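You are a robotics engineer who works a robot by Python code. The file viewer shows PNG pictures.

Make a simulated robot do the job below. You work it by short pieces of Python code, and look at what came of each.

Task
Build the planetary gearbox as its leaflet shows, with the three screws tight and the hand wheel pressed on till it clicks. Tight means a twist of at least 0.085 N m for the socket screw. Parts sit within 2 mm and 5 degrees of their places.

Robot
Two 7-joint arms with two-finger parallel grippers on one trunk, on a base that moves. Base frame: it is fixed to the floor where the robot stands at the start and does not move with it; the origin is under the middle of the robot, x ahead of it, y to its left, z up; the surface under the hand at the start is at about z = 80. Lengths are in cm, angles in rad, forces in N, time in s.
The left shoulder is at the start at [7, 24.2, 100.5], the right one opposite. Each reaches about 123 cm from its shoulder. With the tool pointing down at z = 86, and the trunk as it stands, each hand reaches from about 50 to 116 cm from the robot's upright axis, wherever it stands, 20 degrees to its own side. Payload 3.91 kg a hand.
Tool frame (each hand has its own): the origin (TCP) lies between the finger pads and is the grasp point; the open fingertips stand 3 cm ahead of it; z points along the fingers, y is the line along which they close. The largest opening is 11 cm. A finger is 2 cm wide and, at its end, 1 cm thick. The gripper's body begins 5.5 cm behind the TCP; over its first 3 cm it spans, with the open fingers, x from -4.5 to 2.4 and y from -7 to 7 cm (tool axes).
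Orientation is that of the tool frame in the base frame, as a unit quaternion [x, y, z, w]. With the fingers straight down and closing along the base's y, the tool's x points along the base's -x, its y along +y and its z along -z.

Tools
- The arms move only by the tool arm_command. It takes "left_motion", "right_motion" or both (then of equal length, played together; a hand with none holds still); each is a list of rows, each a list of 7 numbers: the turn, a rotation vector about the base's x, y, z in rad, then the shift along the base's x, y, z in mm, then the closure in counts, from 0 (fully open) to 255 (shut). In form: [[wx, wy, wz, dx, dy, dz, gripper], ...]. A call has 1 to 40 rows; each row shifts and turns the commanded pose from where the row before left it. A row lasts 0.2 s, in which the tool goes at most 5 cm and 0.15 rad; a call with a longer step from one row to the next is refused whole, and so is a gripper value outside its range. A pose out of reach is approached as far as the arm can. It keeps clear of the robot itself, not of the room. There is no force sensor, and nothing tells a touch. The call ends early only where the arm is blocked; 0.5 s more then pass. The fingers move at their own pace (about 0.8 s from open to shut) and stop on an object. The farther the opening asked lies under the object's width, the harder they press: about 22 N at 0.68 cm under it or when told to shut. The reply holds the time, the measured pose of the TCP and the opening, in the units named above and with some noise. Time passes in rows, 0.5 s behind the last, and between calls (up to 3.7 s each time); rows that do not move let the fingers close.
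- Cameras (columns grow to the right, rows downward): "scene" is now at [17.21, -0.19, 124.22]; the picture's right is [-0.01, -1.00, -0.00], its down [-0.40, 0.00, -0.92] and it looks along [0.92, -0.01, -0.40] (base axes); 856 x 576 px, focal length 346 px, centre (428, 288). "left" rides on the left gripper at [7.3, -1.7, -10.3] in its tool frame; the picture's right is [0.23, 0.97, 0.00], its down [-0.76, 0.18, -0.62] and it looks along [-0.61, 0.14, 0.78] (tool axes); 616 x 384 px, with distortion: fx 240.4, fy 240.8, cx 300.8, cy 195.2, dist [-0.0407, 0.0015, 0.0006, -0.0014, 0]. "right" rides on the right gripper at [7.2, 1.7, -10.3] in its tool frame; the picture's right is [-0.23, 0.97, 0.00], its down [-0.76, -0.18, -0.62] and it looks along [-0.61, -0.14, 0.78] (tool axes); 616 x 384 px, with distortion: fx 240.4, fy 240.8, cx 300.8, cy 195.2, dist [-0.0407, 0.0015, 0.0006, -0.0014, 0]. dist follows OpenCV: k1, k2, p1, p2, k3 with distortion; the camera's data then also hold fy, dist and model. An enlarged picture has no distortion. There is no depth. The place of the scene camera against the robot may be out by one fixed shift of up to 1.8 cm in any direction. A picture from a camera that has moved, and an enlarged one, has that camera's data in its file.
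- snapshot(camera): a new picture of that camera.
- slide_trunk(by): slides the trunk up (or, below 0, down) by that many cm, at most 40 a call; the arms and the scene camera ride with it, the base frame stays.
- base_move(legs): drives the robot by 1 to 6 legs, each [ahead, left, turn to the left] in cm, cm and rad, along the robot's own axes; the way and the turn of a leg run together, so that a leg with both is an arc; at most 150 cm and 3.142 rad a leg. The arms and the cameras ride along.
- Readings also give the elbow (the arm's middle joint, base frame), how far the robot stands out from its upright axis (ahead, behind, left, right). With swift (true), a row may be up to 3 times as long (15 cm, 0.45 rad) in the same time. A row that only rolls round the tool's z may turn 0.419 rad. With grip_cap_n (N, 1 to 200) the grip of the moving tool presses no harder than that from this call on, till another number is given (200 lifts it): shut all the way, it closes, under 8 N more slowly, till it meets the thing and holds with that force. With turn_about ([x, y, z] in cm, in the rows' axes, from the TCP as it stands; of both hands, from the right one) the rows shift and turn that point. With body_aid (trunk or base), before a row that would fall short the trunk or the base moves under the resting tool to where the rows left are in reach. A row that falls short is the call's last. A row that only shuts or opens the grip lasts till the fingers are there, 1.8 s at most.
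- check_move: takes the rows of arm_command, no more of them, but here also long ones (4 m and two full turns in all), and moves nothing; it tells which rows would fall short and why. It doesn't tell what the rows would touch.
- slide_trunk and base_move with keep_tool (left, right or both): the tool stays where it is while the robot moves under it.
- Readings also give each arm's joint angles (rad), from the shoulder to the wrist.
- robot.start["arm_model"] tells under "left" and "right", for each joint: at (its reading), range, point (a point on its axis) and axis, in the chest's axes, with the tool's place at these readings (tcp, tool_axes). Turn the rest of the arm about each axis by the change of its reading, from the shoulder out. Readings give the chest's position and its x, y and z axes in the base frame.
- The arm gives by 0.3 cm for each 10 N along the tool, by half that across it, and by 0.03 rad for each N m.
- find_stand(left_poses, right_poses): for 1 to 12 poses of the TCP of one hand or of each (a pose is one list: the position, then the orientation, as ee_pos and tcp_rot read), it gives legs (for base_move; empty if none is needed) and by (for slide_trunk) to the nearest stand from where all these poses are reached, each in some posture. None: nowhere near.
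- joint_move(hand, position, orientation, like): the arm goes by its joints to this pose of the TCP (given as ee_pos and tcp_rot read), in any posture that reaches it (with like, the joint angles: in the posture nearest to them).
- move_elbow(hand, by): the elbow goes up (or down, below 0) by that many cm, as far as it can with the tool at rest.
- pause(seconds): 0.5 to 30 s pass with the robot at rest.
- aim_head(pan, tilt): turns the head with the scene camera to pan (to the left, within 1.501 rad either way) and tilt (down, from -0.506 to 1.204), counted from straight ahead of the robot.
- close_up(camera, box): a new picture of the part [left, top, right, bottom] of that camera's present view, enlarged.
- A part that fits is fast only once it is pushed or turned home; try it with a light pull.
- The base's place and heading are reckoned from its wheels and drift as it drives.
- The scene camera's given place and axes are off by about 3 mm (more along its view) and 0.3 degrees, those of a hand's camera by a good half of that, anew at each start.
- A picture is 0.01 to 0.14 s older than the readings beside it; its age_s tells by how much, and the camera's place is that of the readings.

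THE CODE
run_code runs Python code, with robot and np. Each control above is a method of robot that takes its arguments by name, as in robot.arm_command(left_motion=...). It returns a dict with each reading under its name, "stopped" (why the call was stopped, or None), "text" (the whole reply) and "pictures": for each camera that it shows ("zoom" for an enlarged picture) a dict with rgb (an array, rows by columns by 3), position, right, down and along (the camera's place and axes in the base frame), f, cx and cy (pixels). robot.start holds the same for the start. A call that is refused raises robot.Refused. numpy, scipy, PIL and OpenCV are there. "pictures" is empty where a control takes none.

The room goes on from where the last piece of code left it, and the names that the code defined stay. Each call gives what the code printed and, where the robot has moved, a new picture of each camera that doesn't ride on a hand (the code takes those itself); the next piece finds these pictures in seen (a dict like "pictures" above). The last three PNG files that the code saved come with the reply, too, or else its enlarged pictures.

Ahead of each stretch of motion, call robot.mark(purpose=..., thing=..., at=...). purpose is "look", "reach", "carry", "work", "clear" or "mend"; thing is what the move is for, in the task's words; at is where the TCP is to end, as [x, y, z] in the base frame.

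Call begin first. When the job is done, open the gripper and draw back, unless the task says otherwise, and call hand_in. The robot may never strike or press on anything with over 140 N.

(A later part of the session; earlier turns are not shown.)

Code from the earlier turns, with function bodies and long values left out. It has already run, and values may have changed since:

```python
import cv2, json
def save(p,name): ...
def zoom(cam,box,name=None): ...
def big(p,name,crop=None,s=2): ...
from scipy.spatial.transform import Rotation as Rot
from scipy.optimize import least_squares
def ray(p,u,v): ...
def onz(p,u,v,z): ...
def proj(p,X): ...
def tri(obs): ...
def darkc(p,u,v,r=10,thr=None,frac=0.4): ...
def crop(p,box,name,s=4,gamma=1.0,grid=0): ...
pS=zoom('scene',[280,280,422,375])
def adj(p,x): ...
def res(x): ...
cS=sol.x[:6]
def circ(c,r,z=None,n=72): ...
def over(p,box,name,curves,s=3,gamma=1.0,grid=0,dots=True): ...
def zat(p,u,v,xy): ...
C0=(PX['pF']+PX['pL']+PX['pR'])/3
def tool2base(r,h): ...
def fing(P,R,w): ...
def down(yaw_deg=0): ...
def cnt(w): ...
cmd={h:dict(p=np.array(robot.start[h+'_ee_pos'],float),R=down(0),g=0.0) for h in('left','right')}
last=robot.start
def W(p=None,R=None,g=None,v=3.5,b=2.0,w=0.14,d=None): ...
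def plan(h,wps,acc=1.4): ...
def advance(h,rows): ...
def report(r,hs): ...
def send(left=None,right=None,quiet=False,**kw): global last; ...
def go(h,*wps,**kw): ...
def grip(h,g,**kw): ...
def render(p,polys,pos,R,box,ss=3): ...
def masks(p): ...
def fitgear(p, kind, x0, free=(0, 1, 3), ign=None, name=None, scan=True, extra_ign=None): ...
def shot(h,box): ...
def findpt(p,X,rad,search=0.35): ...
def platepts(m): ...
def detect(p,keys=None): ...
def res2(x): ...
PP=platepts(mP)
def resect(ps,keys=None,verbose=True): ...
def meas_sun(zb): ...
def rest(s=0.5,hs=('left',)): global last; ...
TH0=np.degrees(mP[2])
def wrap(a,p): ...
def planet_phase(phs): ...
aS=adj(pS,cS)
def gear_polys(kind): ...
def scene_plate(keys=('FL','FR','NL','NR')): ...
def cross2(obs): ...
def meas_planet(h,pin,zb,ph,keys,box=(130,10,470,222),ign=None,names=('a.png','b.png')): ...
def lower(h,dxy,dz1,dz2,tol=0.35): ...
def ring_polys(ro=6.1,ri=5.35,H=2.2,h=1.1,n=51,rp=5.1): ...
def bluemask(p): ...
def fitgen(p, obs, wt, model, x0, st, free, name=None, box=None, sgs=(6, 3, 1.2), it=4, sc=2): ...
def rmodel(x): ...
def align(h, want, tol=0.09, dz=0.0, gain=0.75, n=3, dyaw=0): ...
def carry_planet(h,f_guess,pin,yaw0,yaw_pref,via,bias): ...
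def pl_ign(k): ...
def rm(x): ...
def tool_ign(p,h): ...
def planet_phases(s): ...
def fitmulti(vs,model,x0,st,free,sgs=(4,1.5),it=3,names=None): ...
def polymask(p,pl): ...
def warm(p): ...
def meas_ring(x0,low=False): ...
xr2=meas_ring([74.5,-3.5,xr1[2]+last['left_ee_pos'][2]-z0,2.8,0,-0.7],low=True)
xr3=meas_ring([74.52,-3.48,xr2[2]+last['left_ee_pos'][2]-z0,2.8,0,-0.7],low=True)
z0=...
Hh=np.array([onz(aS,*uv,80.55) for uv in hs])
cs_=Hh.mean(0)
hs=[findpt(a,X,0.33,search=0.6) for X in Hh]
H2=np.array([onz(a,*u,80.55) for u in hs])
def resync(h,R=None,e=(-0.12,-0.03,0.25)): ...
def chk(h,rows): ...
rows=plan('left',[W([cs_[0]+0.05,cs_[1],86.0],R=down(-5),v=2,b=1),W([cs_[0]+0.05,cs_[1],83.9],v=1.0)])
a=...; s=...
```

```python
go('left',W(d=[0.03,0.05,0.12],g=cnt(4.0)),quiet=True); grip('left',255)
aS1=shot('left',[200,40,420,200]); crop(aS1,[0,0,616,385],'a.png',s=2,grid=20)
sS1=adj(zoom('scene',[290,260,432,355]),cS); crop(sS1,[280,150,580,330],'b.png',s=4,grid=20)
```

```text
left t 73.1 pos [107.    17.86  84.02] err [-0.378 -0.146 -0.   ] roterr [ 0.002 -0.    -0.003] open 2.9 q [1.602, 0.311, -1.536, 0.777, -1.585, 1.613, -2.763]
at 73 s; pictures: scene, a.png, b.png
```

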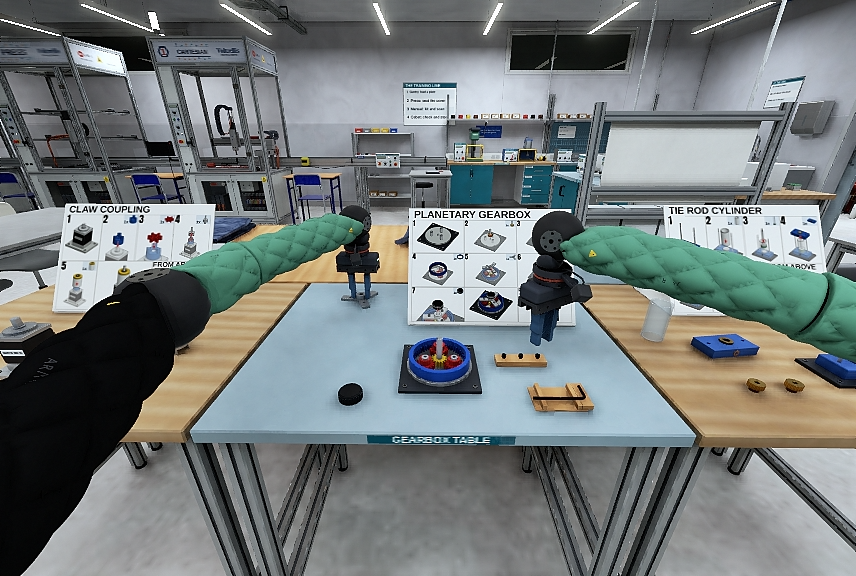

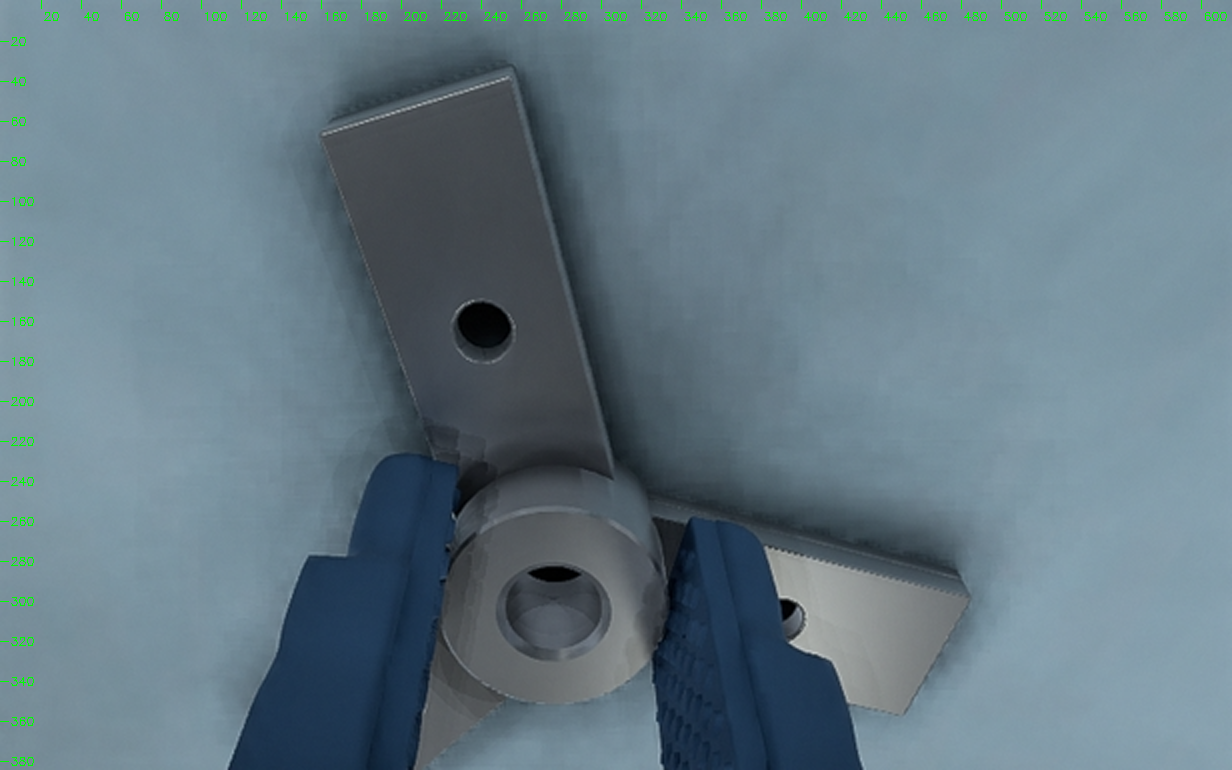

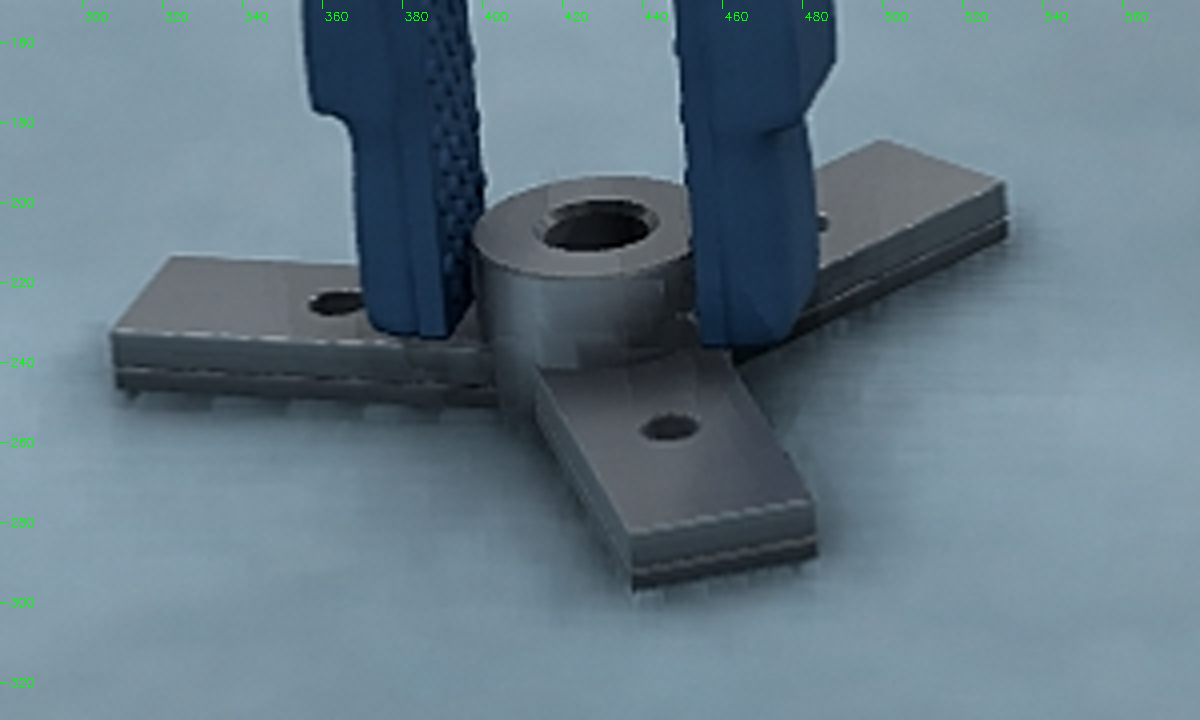

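```python
def sp_pts(d):
    t,H,L,w=d; o={'hub':np.array([0,0,H])}
    for k,a in dict(A=0,B=-120,C=120).items():
        R=Rot.from_euler('z',a,degrees=True); o['h'+k]=R.apply([3.3,0,t]); o[k+'+']=R.apply([L,w,t]); o[k+'-']=R.apply([L,-w,t]); o[k+'+b']=R.apply([L,w,0]); o[k+'-b']=R.apply([L,-w,0])
    return o
hp={k:np.array(v)/2-0.25 for k,v in {'hub':(554,613),'hA':(484,331),'A+':(322,135),'A-':(510,77),'B+':(969,598),'B-':(905,714)}.items()}
sp={k:np.array(v)/4-0.375+[280,150] for k,v in {'hub':(596,224),'hA':(669,427),'hB':(337,303),'A-':(631,532),'A+':(813,500),'B+':(111,329),'B-':(173,257),'C+':(883,140),'C-':(1004,183),'A-b':(633,590),'A+b':(817,556),'B+b':(117,388)}.items()}
def rs(x):
    M=sp_pts(x[:4]); R=Rot.from_euler('z',x[6],degrees=True); r=[]
    for p,c,d in((aS1,x[7:10],hp),(sS1,np.zeros(3),sp)):
        for k,uv in d.items(): r+=list(proj(p,np.r_[x[4:6],79.9]+c+R.apply(M[k]))[0]-uv)
    return np.array(r)
so=least_squares(rs,[0.8,2.0,6.6,1.1,107.2,17.9,203,0,0,0]); print(so.x,np.abs(so.fun).max())
SPD=so.x[:4]; SPM=sp_pts(SPD); xsp=so.x
P,R=tool2base(last,'left'); inh=R.inv().apply(np.r_[xsp[4:6],79.9]+xsp[7:10]-P); print(inh)
```

```text
[  0.757   1.99    5.77    1.063 107.096  17.865 202.707   0.091  -0.048  -0.057] 0.7503573771912215
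[-0.191 -0.035  4.177]
at 73 s; pictures: none, as the robot has not moved
```

```python
Rz=Rot.from_euler('z',36.1,degrees=True); Rp=Rz*cmd['left']['R']
tgt=np.r_[C0[:2],87.75]-(Rz*R).apply(inh+[-0.03,0,0])+[0.28,0.12,-0.03]; print(tgt)
rows=plan('left',[W([104.5,18.0,90.5],R=down(-2),b=3),W([83,17.0,93.6],R=down(14),b=7),W([tgt[0],tgt[1],93.6],R=Rp,b=1.0),W(tgt,v=1.0)])
robot.mark(purpose='carry',thing='spider',at=[tgt[0],tgt[1],87.9])
if chk('left',rows):
    send(left=rows)
    aS2=shot('left',[200,40,420,200]); crop(aS2,[0,0,616,385],'a.png',s=2,grid=20)
    aS3=shot('left',[130,10,470,222]); crop(aS3,[0,0,616,385],'c.png',s=2,grid=20)
    sS2=scene_plate(('NL','NR','pL','pR')); crop(sS2,[220,40,620,380],'b.png',s=3,grid=20)
```

```text
[74.585 -3.467 91.897]
left t 77.1 pos [74.27 -3.38 92.05] err [-0.315  0.087  0.153] roterr [-0.001  0.002 -0.004] open 2.9 q [1.681, 0.438, -1.484, 1.749, -1.457, 1.681, -1.283]
resect [['NL', 'NR', 'pL', 'pR']] [ 0.061  0.002 -0.011  0.     0.    -0.   ] maxres px 0.39764851747048624
at 77 s; pictures: scene, a.png, c.png, b.png
```

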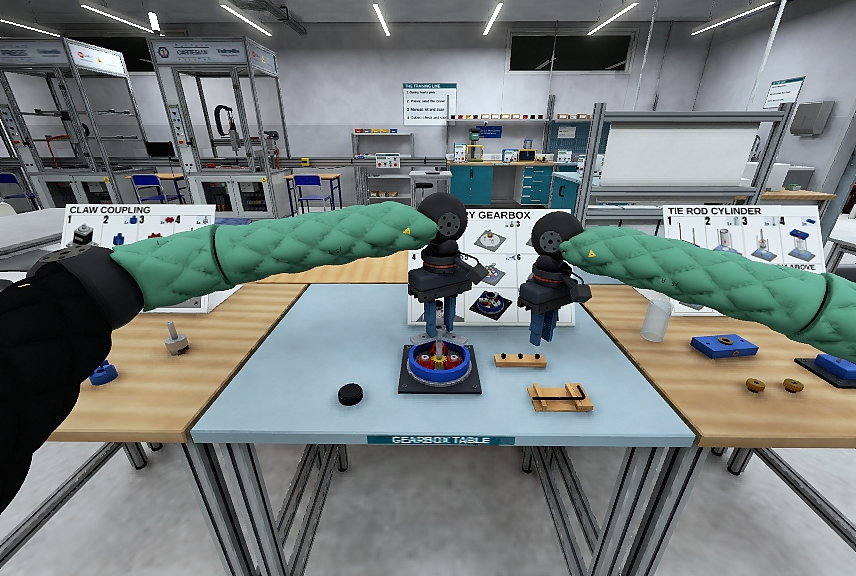

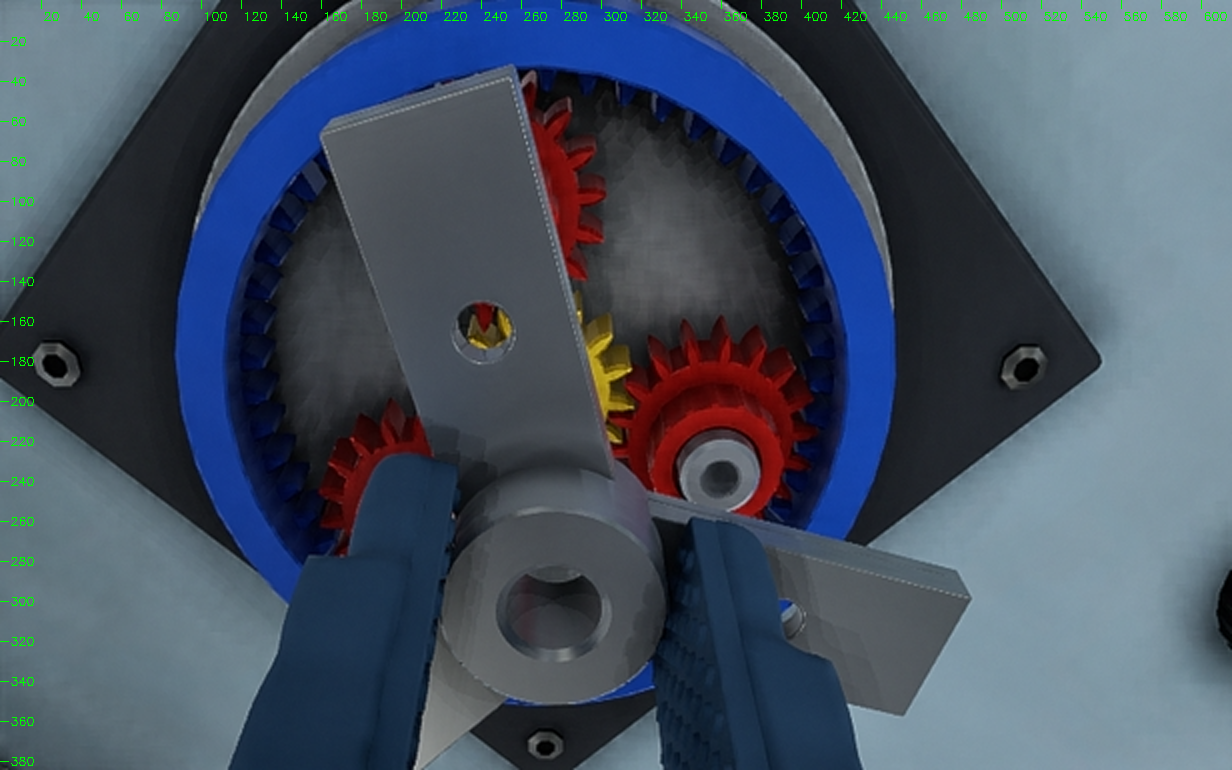

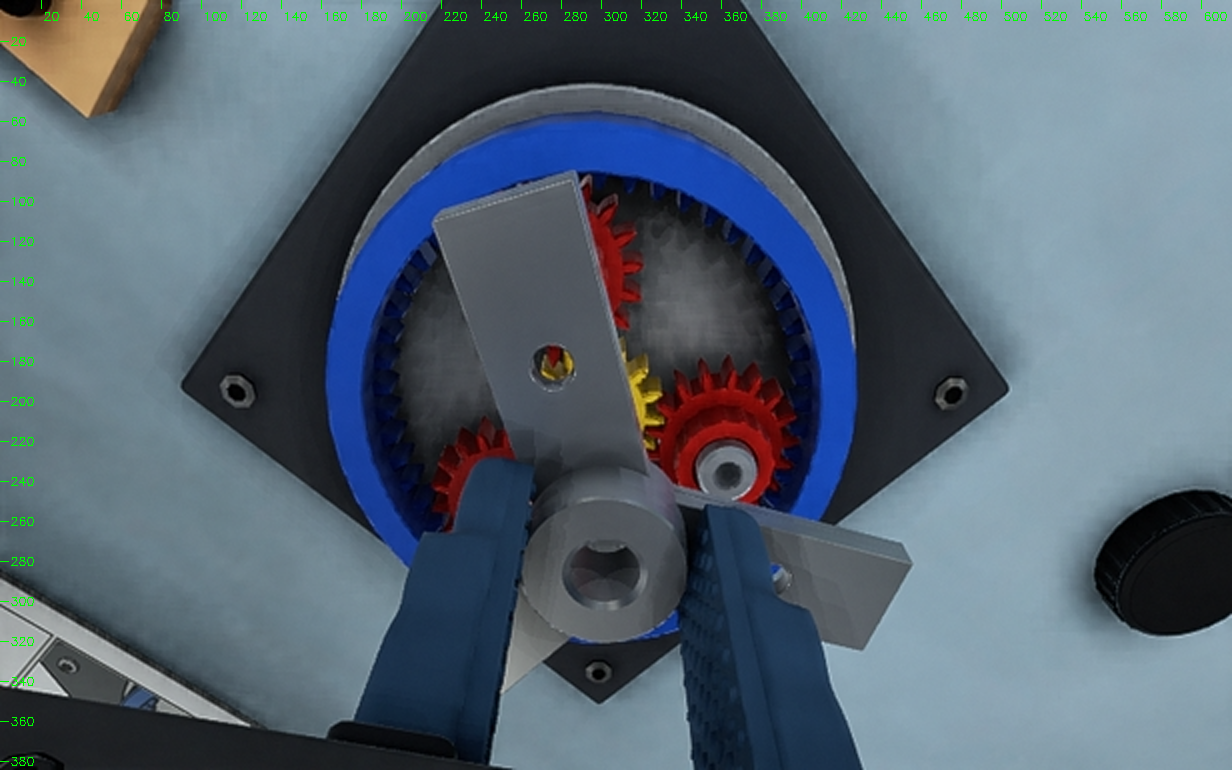

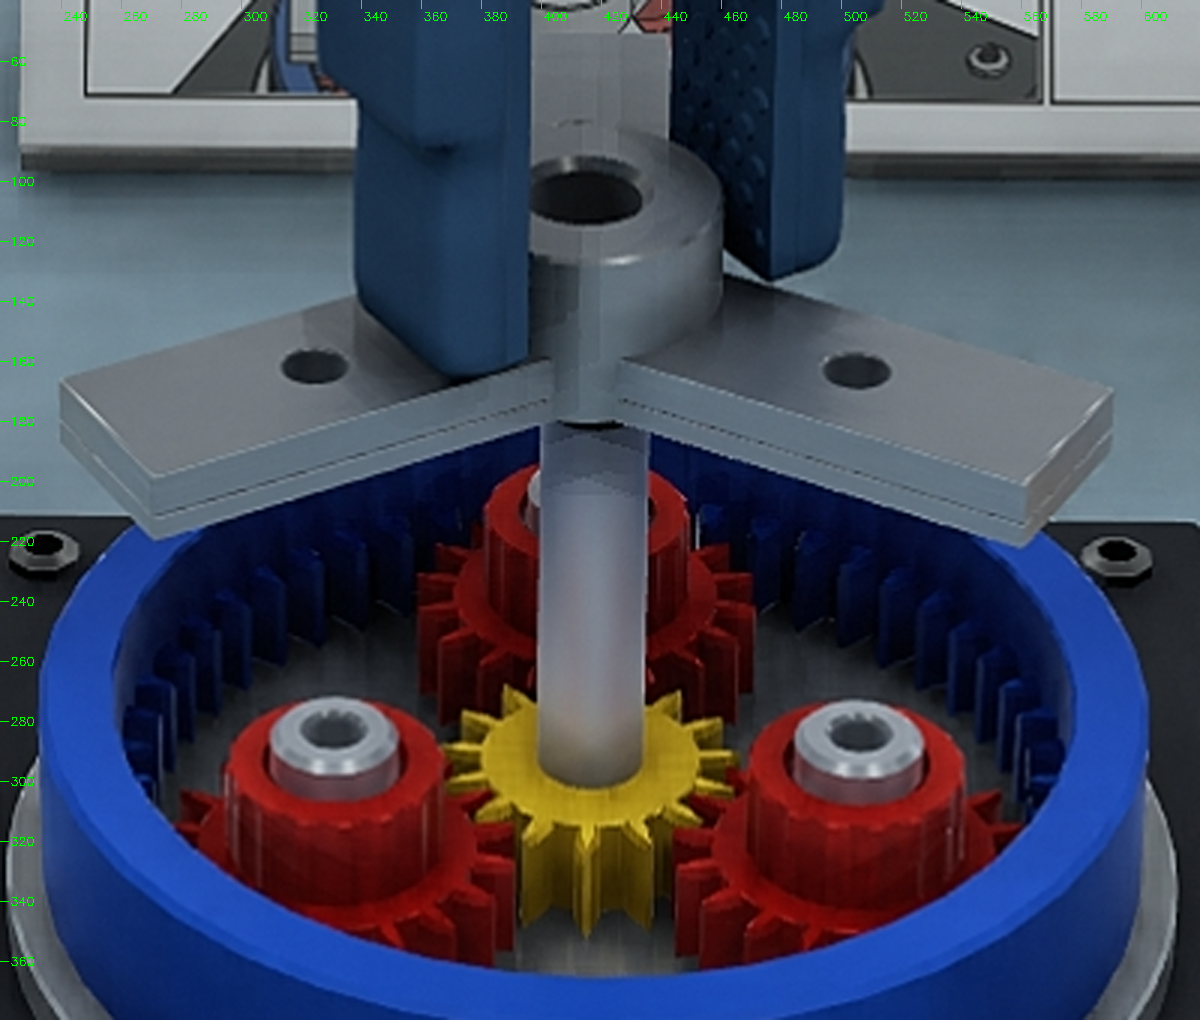

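```python
c=resect([aS2,aS3],['FL','FR','NL','pL']); q=adj(aS2,c)
sp2={k:np.array(v)/3-0.333+[220,40] for k,v in {'hA':(857,371),'hB':(314,367),'A-':(1026,486),'A+':(1112,391),'B+':(149,480),'B-':(61,382),'A-b':(1020,547),'B+b':(156,540)}.items()}
def fit_sp(views,x0):
    def rs(x):
        R=Rot.from_rotvec([np.radians(x[4]),np.radians(x[5]),0])*Rot.from_euler('z',x[3],degrees=True); r=[]
        for p,d in views:
            for k,uv in d.items(): r+=list(proj(p,x[:3]+R.apply(SPM[k]))[0]-uv)
        return np.array(r)
    so=least_squares(rs,x0); print(so.x,np.abs(so.fun).max(),'offset',so.x[:2]-C0[:2],'dyaw',so.x[3]-(240+TH0)); return so.x
xs2=fit_sp([(q,hp),(sS2,sp2)],[74.5,-3.5,87.8,238.8,0,0])
print(fitgear(sS2,'sun',[74.5,-3.5,81.25,9],free=(0,1,3),ign=cv2.dilate((masks(sS2)['planet']>0.4).astype(np.uint8),np.ones((7,7),np.uint8))))
```

```text
resect [['FR', 'NL', 'pL'], ['FL', 'FR', 'NL', 'pL']] [-0.113 -0.021  0.074  0.001  0.     0.002] maxres px 0.3734898014785699
[ 74.256  -3.301  87.915 238.731   0.111  -0.277] 1.2000309765058432 offset [-0.252  0.196] dyaw -0.04339776208485091
(array([74.465, -3.534, 81.25 ,  7.192,  0.   ,  0.   ]), 2.8858048915863037)
at 77 s; pictures: none, as the robot has not moved
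```

```python
def meas_sp(x0,keys=('FL','FR','NL')):
    a=shot('left',[200,40,420,200]); b=shot('left',[130,10,470,222]); q=adj(a,resect([a,b],list(keys)))
    s=scene_plate(('NL','NR')); R=Rot.from_euler('z',x0[3],degrees=True); d={}
    for k in('hA','hB'):
        uv=findpt(s,x0[:3]+R.apply(SPM[k]),0.35,search=0.5)
        if uv is not None: d[k]=uv
    crop(a,[0,0,616,385],'a.png',s=2,grid=20); crop(s,[200,80,640,440],'b.png',s=2.5,grid=20)
    return fit_sp([(q,hp),(s,d)],x0)
z0=last['left_ee_pos'][2]
go('left',W(d=[0.16,-0.14,-0.45],v=0.5))
xs3=meas_sp(np.array([74.5,-3.5,xs2[2]+last['left_ee_pos'][2]-z0,238.8,0,0]))
```

```text
left t 77.8 pos [74.15 -3.72 91.53] err [-0.595 -0.113  0.083] roterr [-0.001  0.002 -0.004] open 2.9 q [1.676, 0.435, -1.487, 1.747, -1.463, 1.677, -1.283]
resect [['FR', 'NL'], ['FL', 'FR', 'NL']] [-0.088  0.012  0.058  0.    -0.     0.003] maxres px 0.13879617826574986
resect [['NL', 'NR']] [ 0.004 -0.003  0.005  0.    -0.    -0.   ] maxres px 0.033259947492467745
[ 74.366  -3.501  87.381 238.719   0.17   -0.06 ] 0.7447218285590793 offset [-0.142 -0.005] dyaw -0.055996490643366315
at 78 s; pictures: scene, a.png, b.png
```

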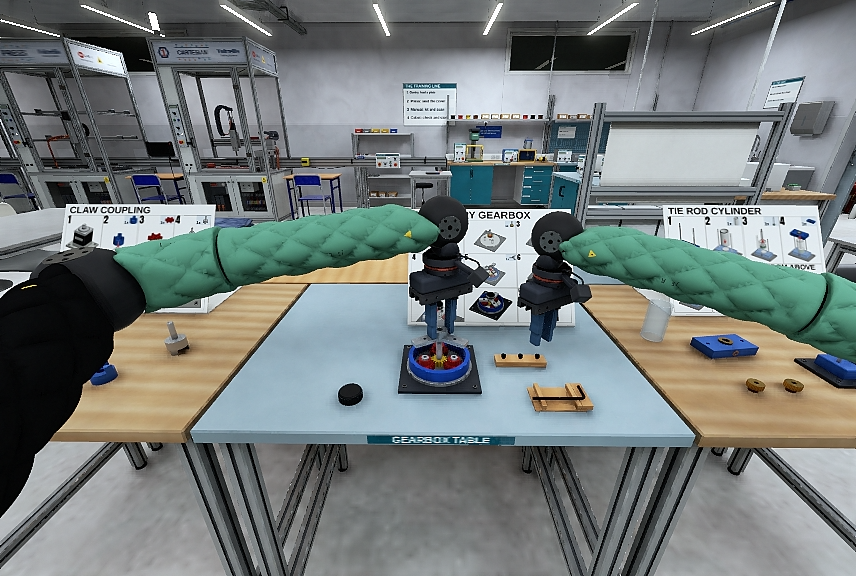

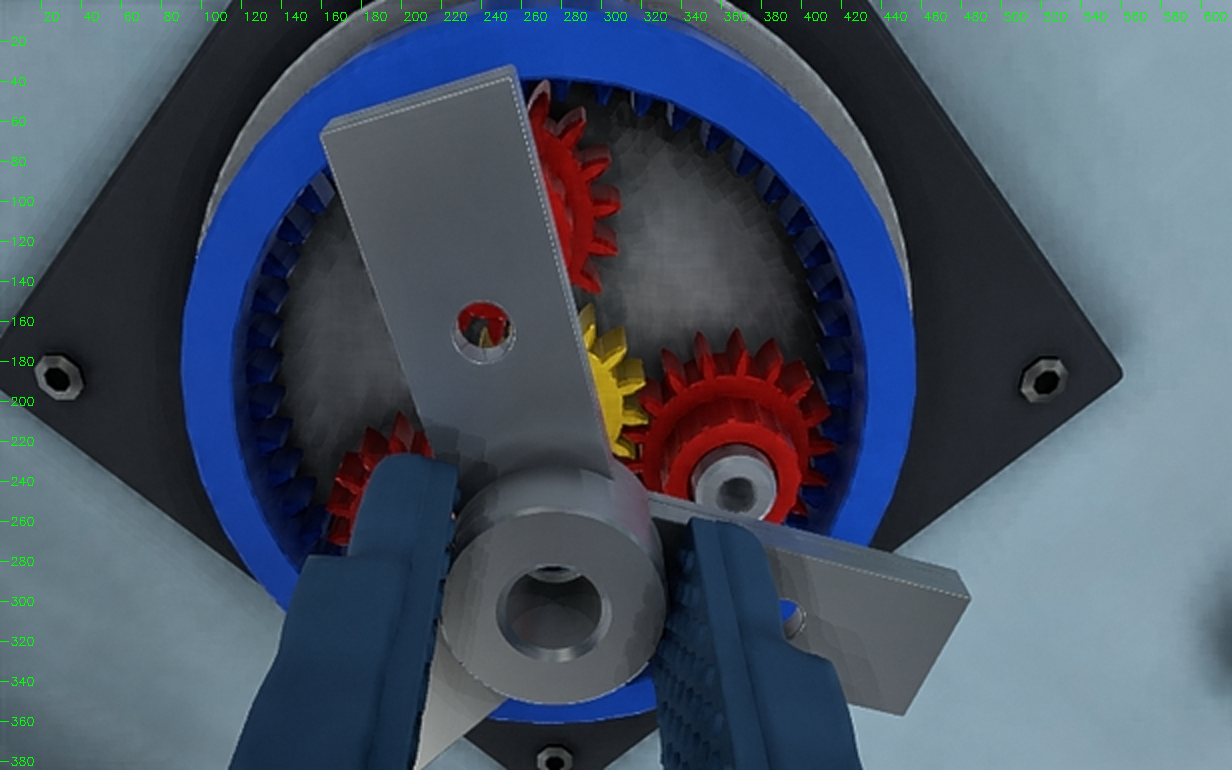

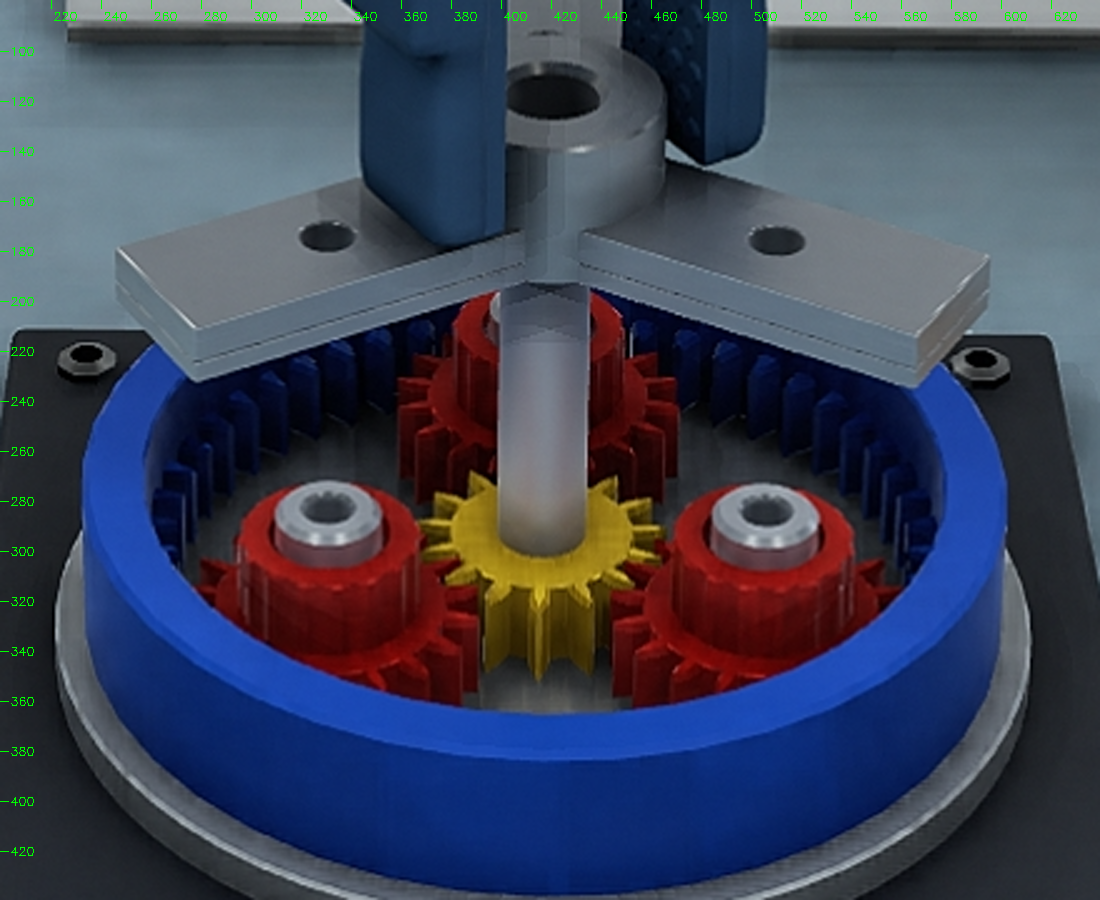

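```python
go('left',W(d=[0.10,0,-0.1],v=0.3,b=0.04),W(d=[0,0,-0.7],v=0.4))
xs4=meas_sp(np.array([74.5,-3.5,xs3[2]-0.8,238.8,0,0]))
if xs4[2]<86.8:
    go('left',W(d=[*(0.7*(C0[:2]-xs4[:2])),-(xs4[2]-84.3)],v=0.8))
    xs5=meas_sp(np.array([74.5,-3.5,84.3,238.8,0,0]))
```

```text
left t 78.8 pos [74.35 -3.82 90.65] err [-0.495 -0.213  0.003] roterr [-0.001  0.002 -0.004] open 2.9 q [1.667, 0.433, -1.492, 1.745, -1.471, 1.67, -1.285]
resect [['FR', 'NL'], ['FL', 'FR', 'NL']] [-0.031  0.113  0.086  0.001 -0.001  0.001] maxres px 0.2742393365834346
resect [['NL', 'NR']] [-0.001 -0.001  0.01   0.    -0.    -0.   ] maxres px 0.0269826442735166
[ 74.509  -3.585  86.587 238.684   0.071  -0.007] 0.7305989841455585 offset [ 0.002 -0.089] dyaw -0.09073799810505534
left t 79.9 pos [74.34 -3.69 88.28] err [-0.504 -0.145 -0.081] roterr [-0.001  0.002 -0.004] open 2.9 q [1.642, 0.438, -1.506, 1.756, -1.497, 1.649, -1.283]
resect [['NL'], ['FR', 'NL']] [ 0.066 -0.064  0.056 -0.001 -0.001  0.001] maxres px 0.09313744945484359
resect [['NL', 'NR']] [-0.004  0.002  0.014  0.    -0.    -0.   ] maxres px 0.02746401395927478
[ 74.45   -3.481  84.194 238.696   0.111  -0.137] 0.7457921341089104 offset [-0.057  0.015] dyaw -0.0780402189306244
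at 80 s; pictures: scene, a.png, b.png
```

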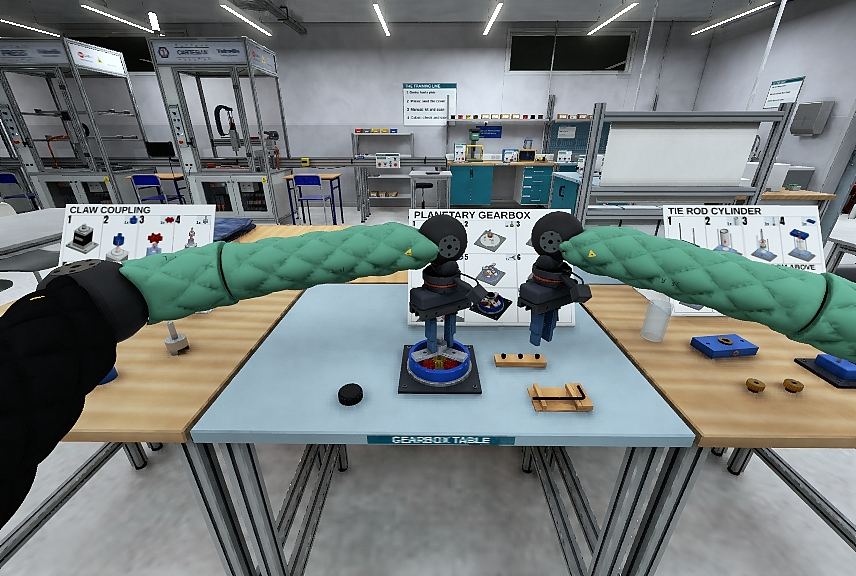

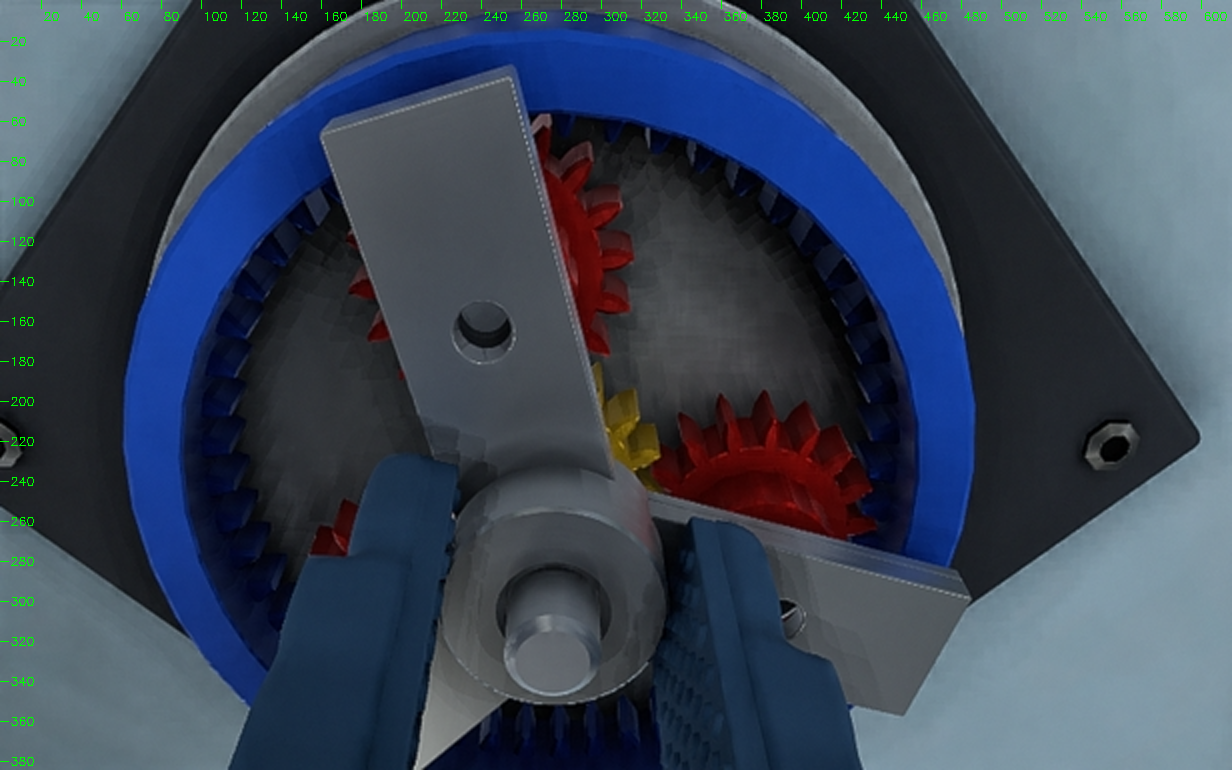

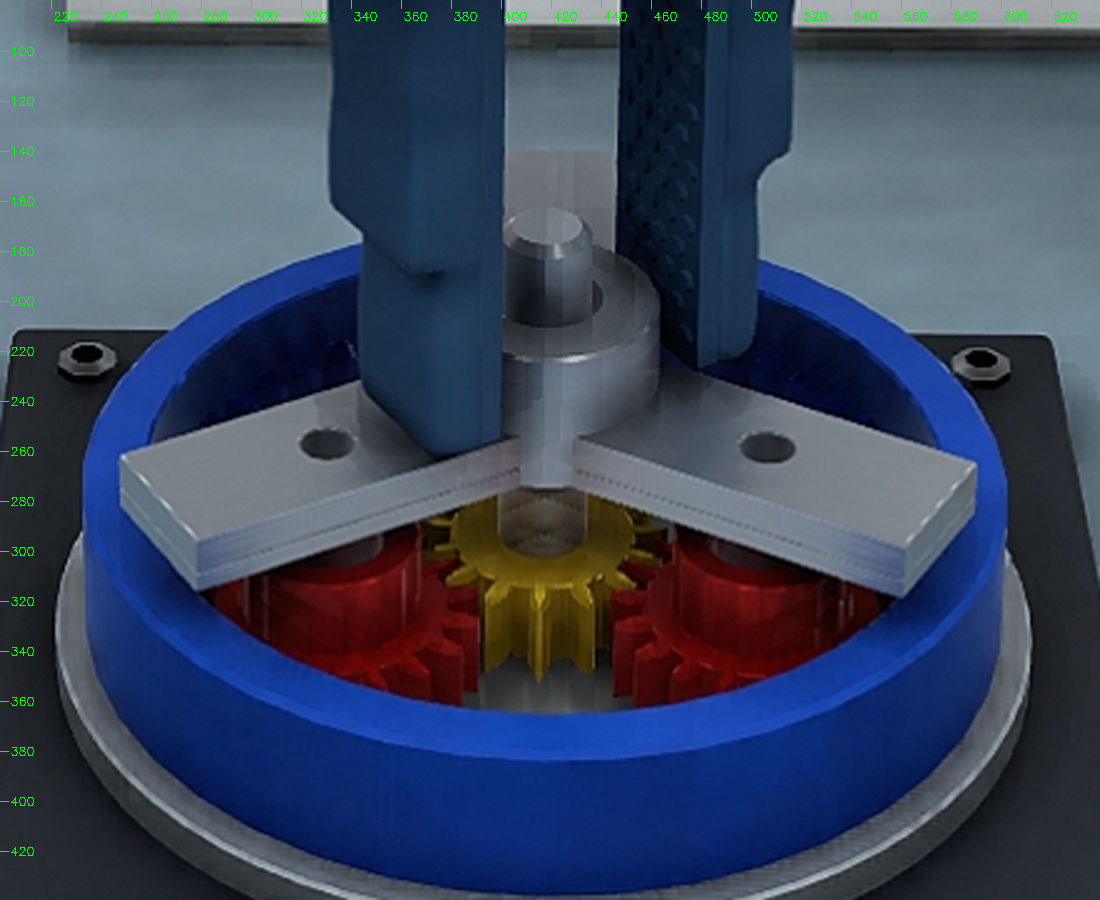

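```python
go('left',W(d=[0.04,0,-0.7],v=0.3))
xs6=meas_sp(np.array([74.5,-3.5,83.7,238.8,0,0]),keys=('FR','NL'))
rr=shot('right',[470,120,616,250]); crop(rr,[0,0,616,385],'c.png',s=2)
```

```text
left t 80.8 pos [74.32 -3.65 87.83] err [-0.564 -0.105  0.169] roterr [-0.002  0.001 -0.004] open 2.9 q [1.635, 0.44, -1.508, 1.756, -1.504, 1.642, -1.283]
resect [['NL'], ['FR', 'NL']] [-0.066  0.106  0.149  0.001  0.     0.001] maxres px 0.08051683881080862
resect [['NL', 'NR']] [ 0.    -0.003  0.009  0.    -0.    -0.   ] maxres px 0.03439077059704232
[ 74.498  -3.458  83.665 238.741   0.046  -0.096] 0.7045470125458451 offset [-0.009  0.038] dyaw -0.03402787136377583
at 81 s; pictures: scene, a.png, b.png, c.png
```

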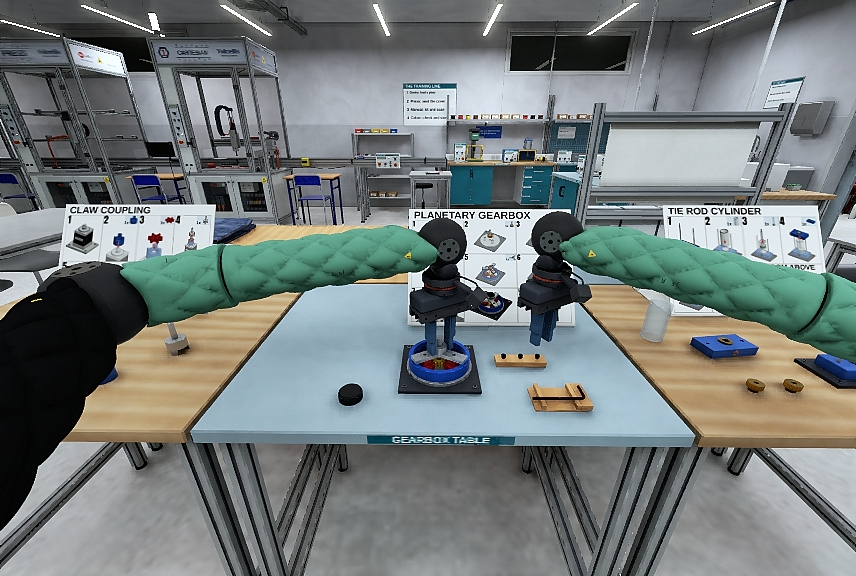

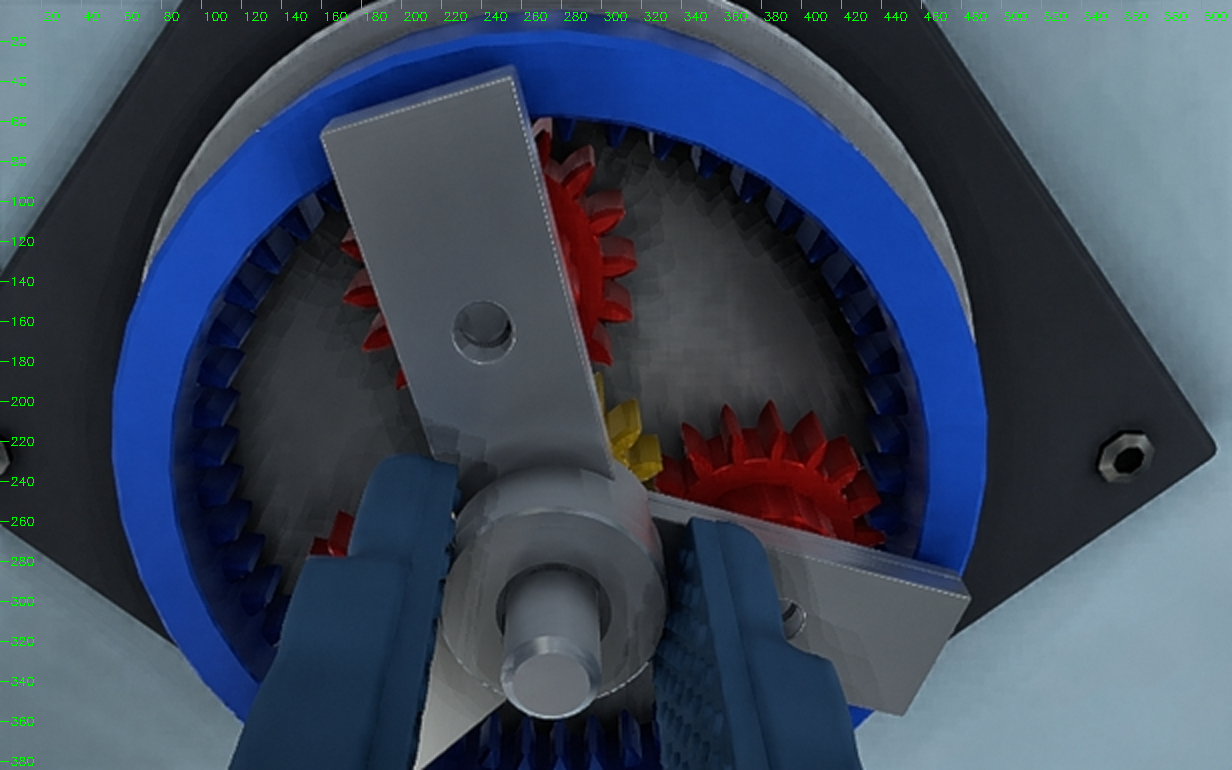

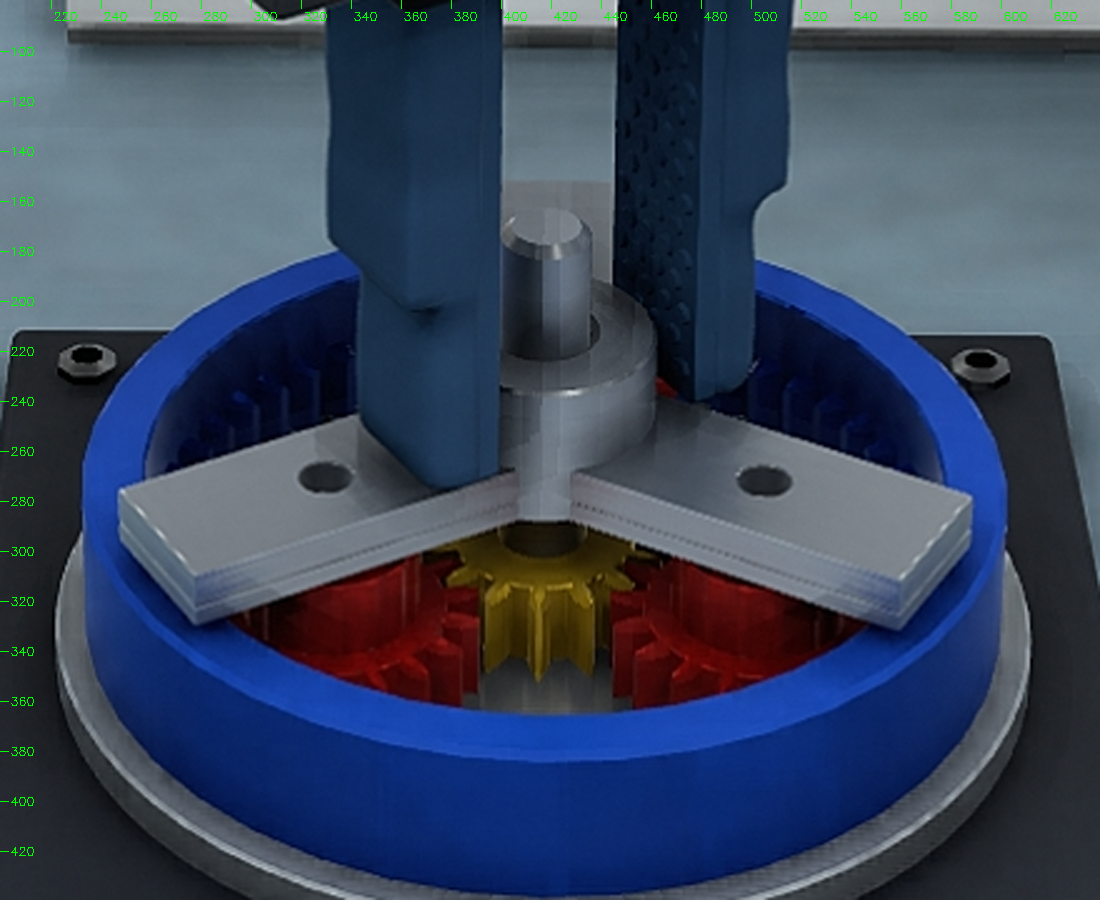

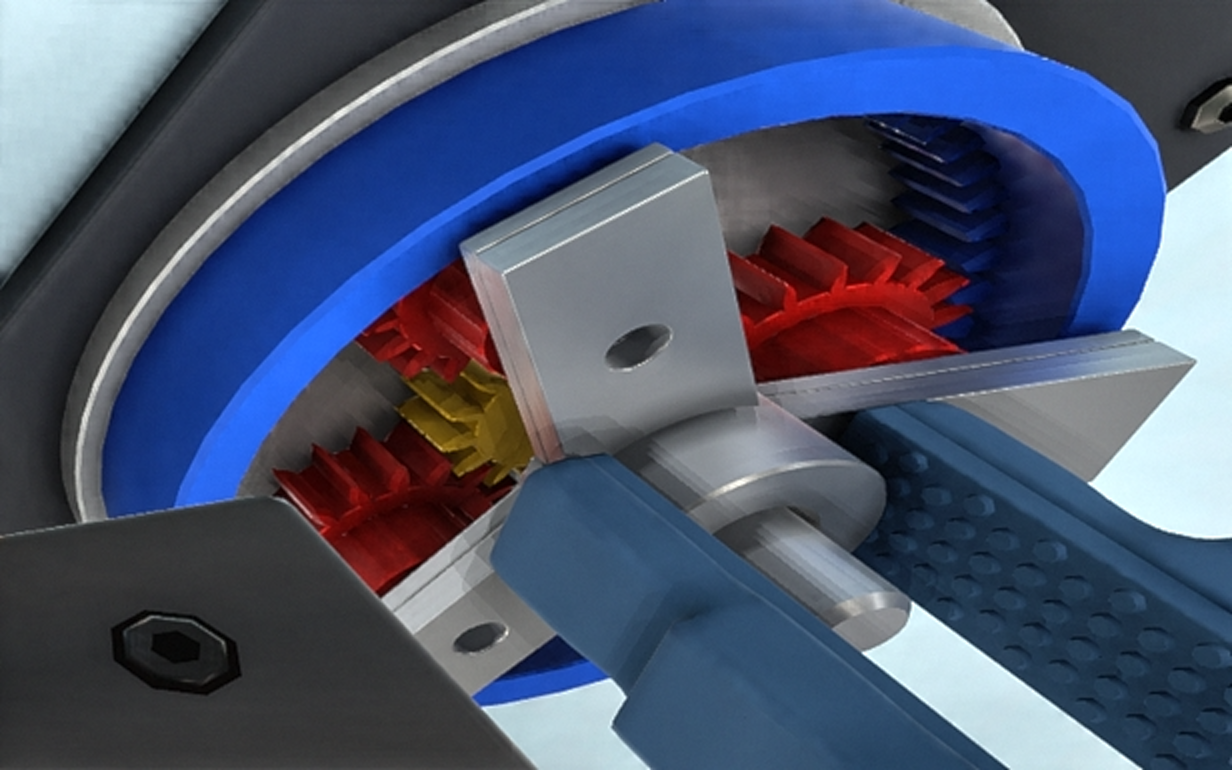

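```python
robot.mark(purpose='clear',thing='spider',at=[70,18,99])
grip('left',cnt(3.8),quiet=True)
go('left',W(d=[0,0,7],b=3),W([70,18,99],R=down(-10),g=cnt(2.6)))
sA=scene_plate(('NL','NR','FL','FR')); crop(sA,[200,120,640,440],'c.png',s=2.5,grid=20)
HO={k:np.r_[PP[k][:2],84.44] for k in('pF','pL','pR')}
for k in('pL','pR'):
    uv=findpt(sA,HO[k],0.35); print(k,onz(sA,*uv,84.43)-HO[k])
zc=shot('right',[265,85,368,149]); crop(zc,[0,0,616,385],'a.png',s=2,gamma=0.5,grid=20)
sK=adj(zoom('scene',[480,320,622,415]),cS); crop(sK,[60,100,440,320],'b.png',s=3.5,gamma=0.6,grid=20)
```

```text
left t 84.7 pos [69.43 17.96 99.11] err [-0.57 -0.04  0.11] roterr [-0.004 -0.002  0.004] open 2.63 q [1.7, 0.815, -1.363, 1.957, -1.381, 1.806, -2.14]
resect [['NL', 'NR', 'FL', 'FR']] [ 0.028  0.006  0.027  0.001  0.    -0.001] maxres px 0.1289527318741932
pL [-0.028  0.04  -0.01 ]
pR [-0.032  0.028 -0.01 ]
at 85 s; pictures: scene, c.png, a.png, b.png
```

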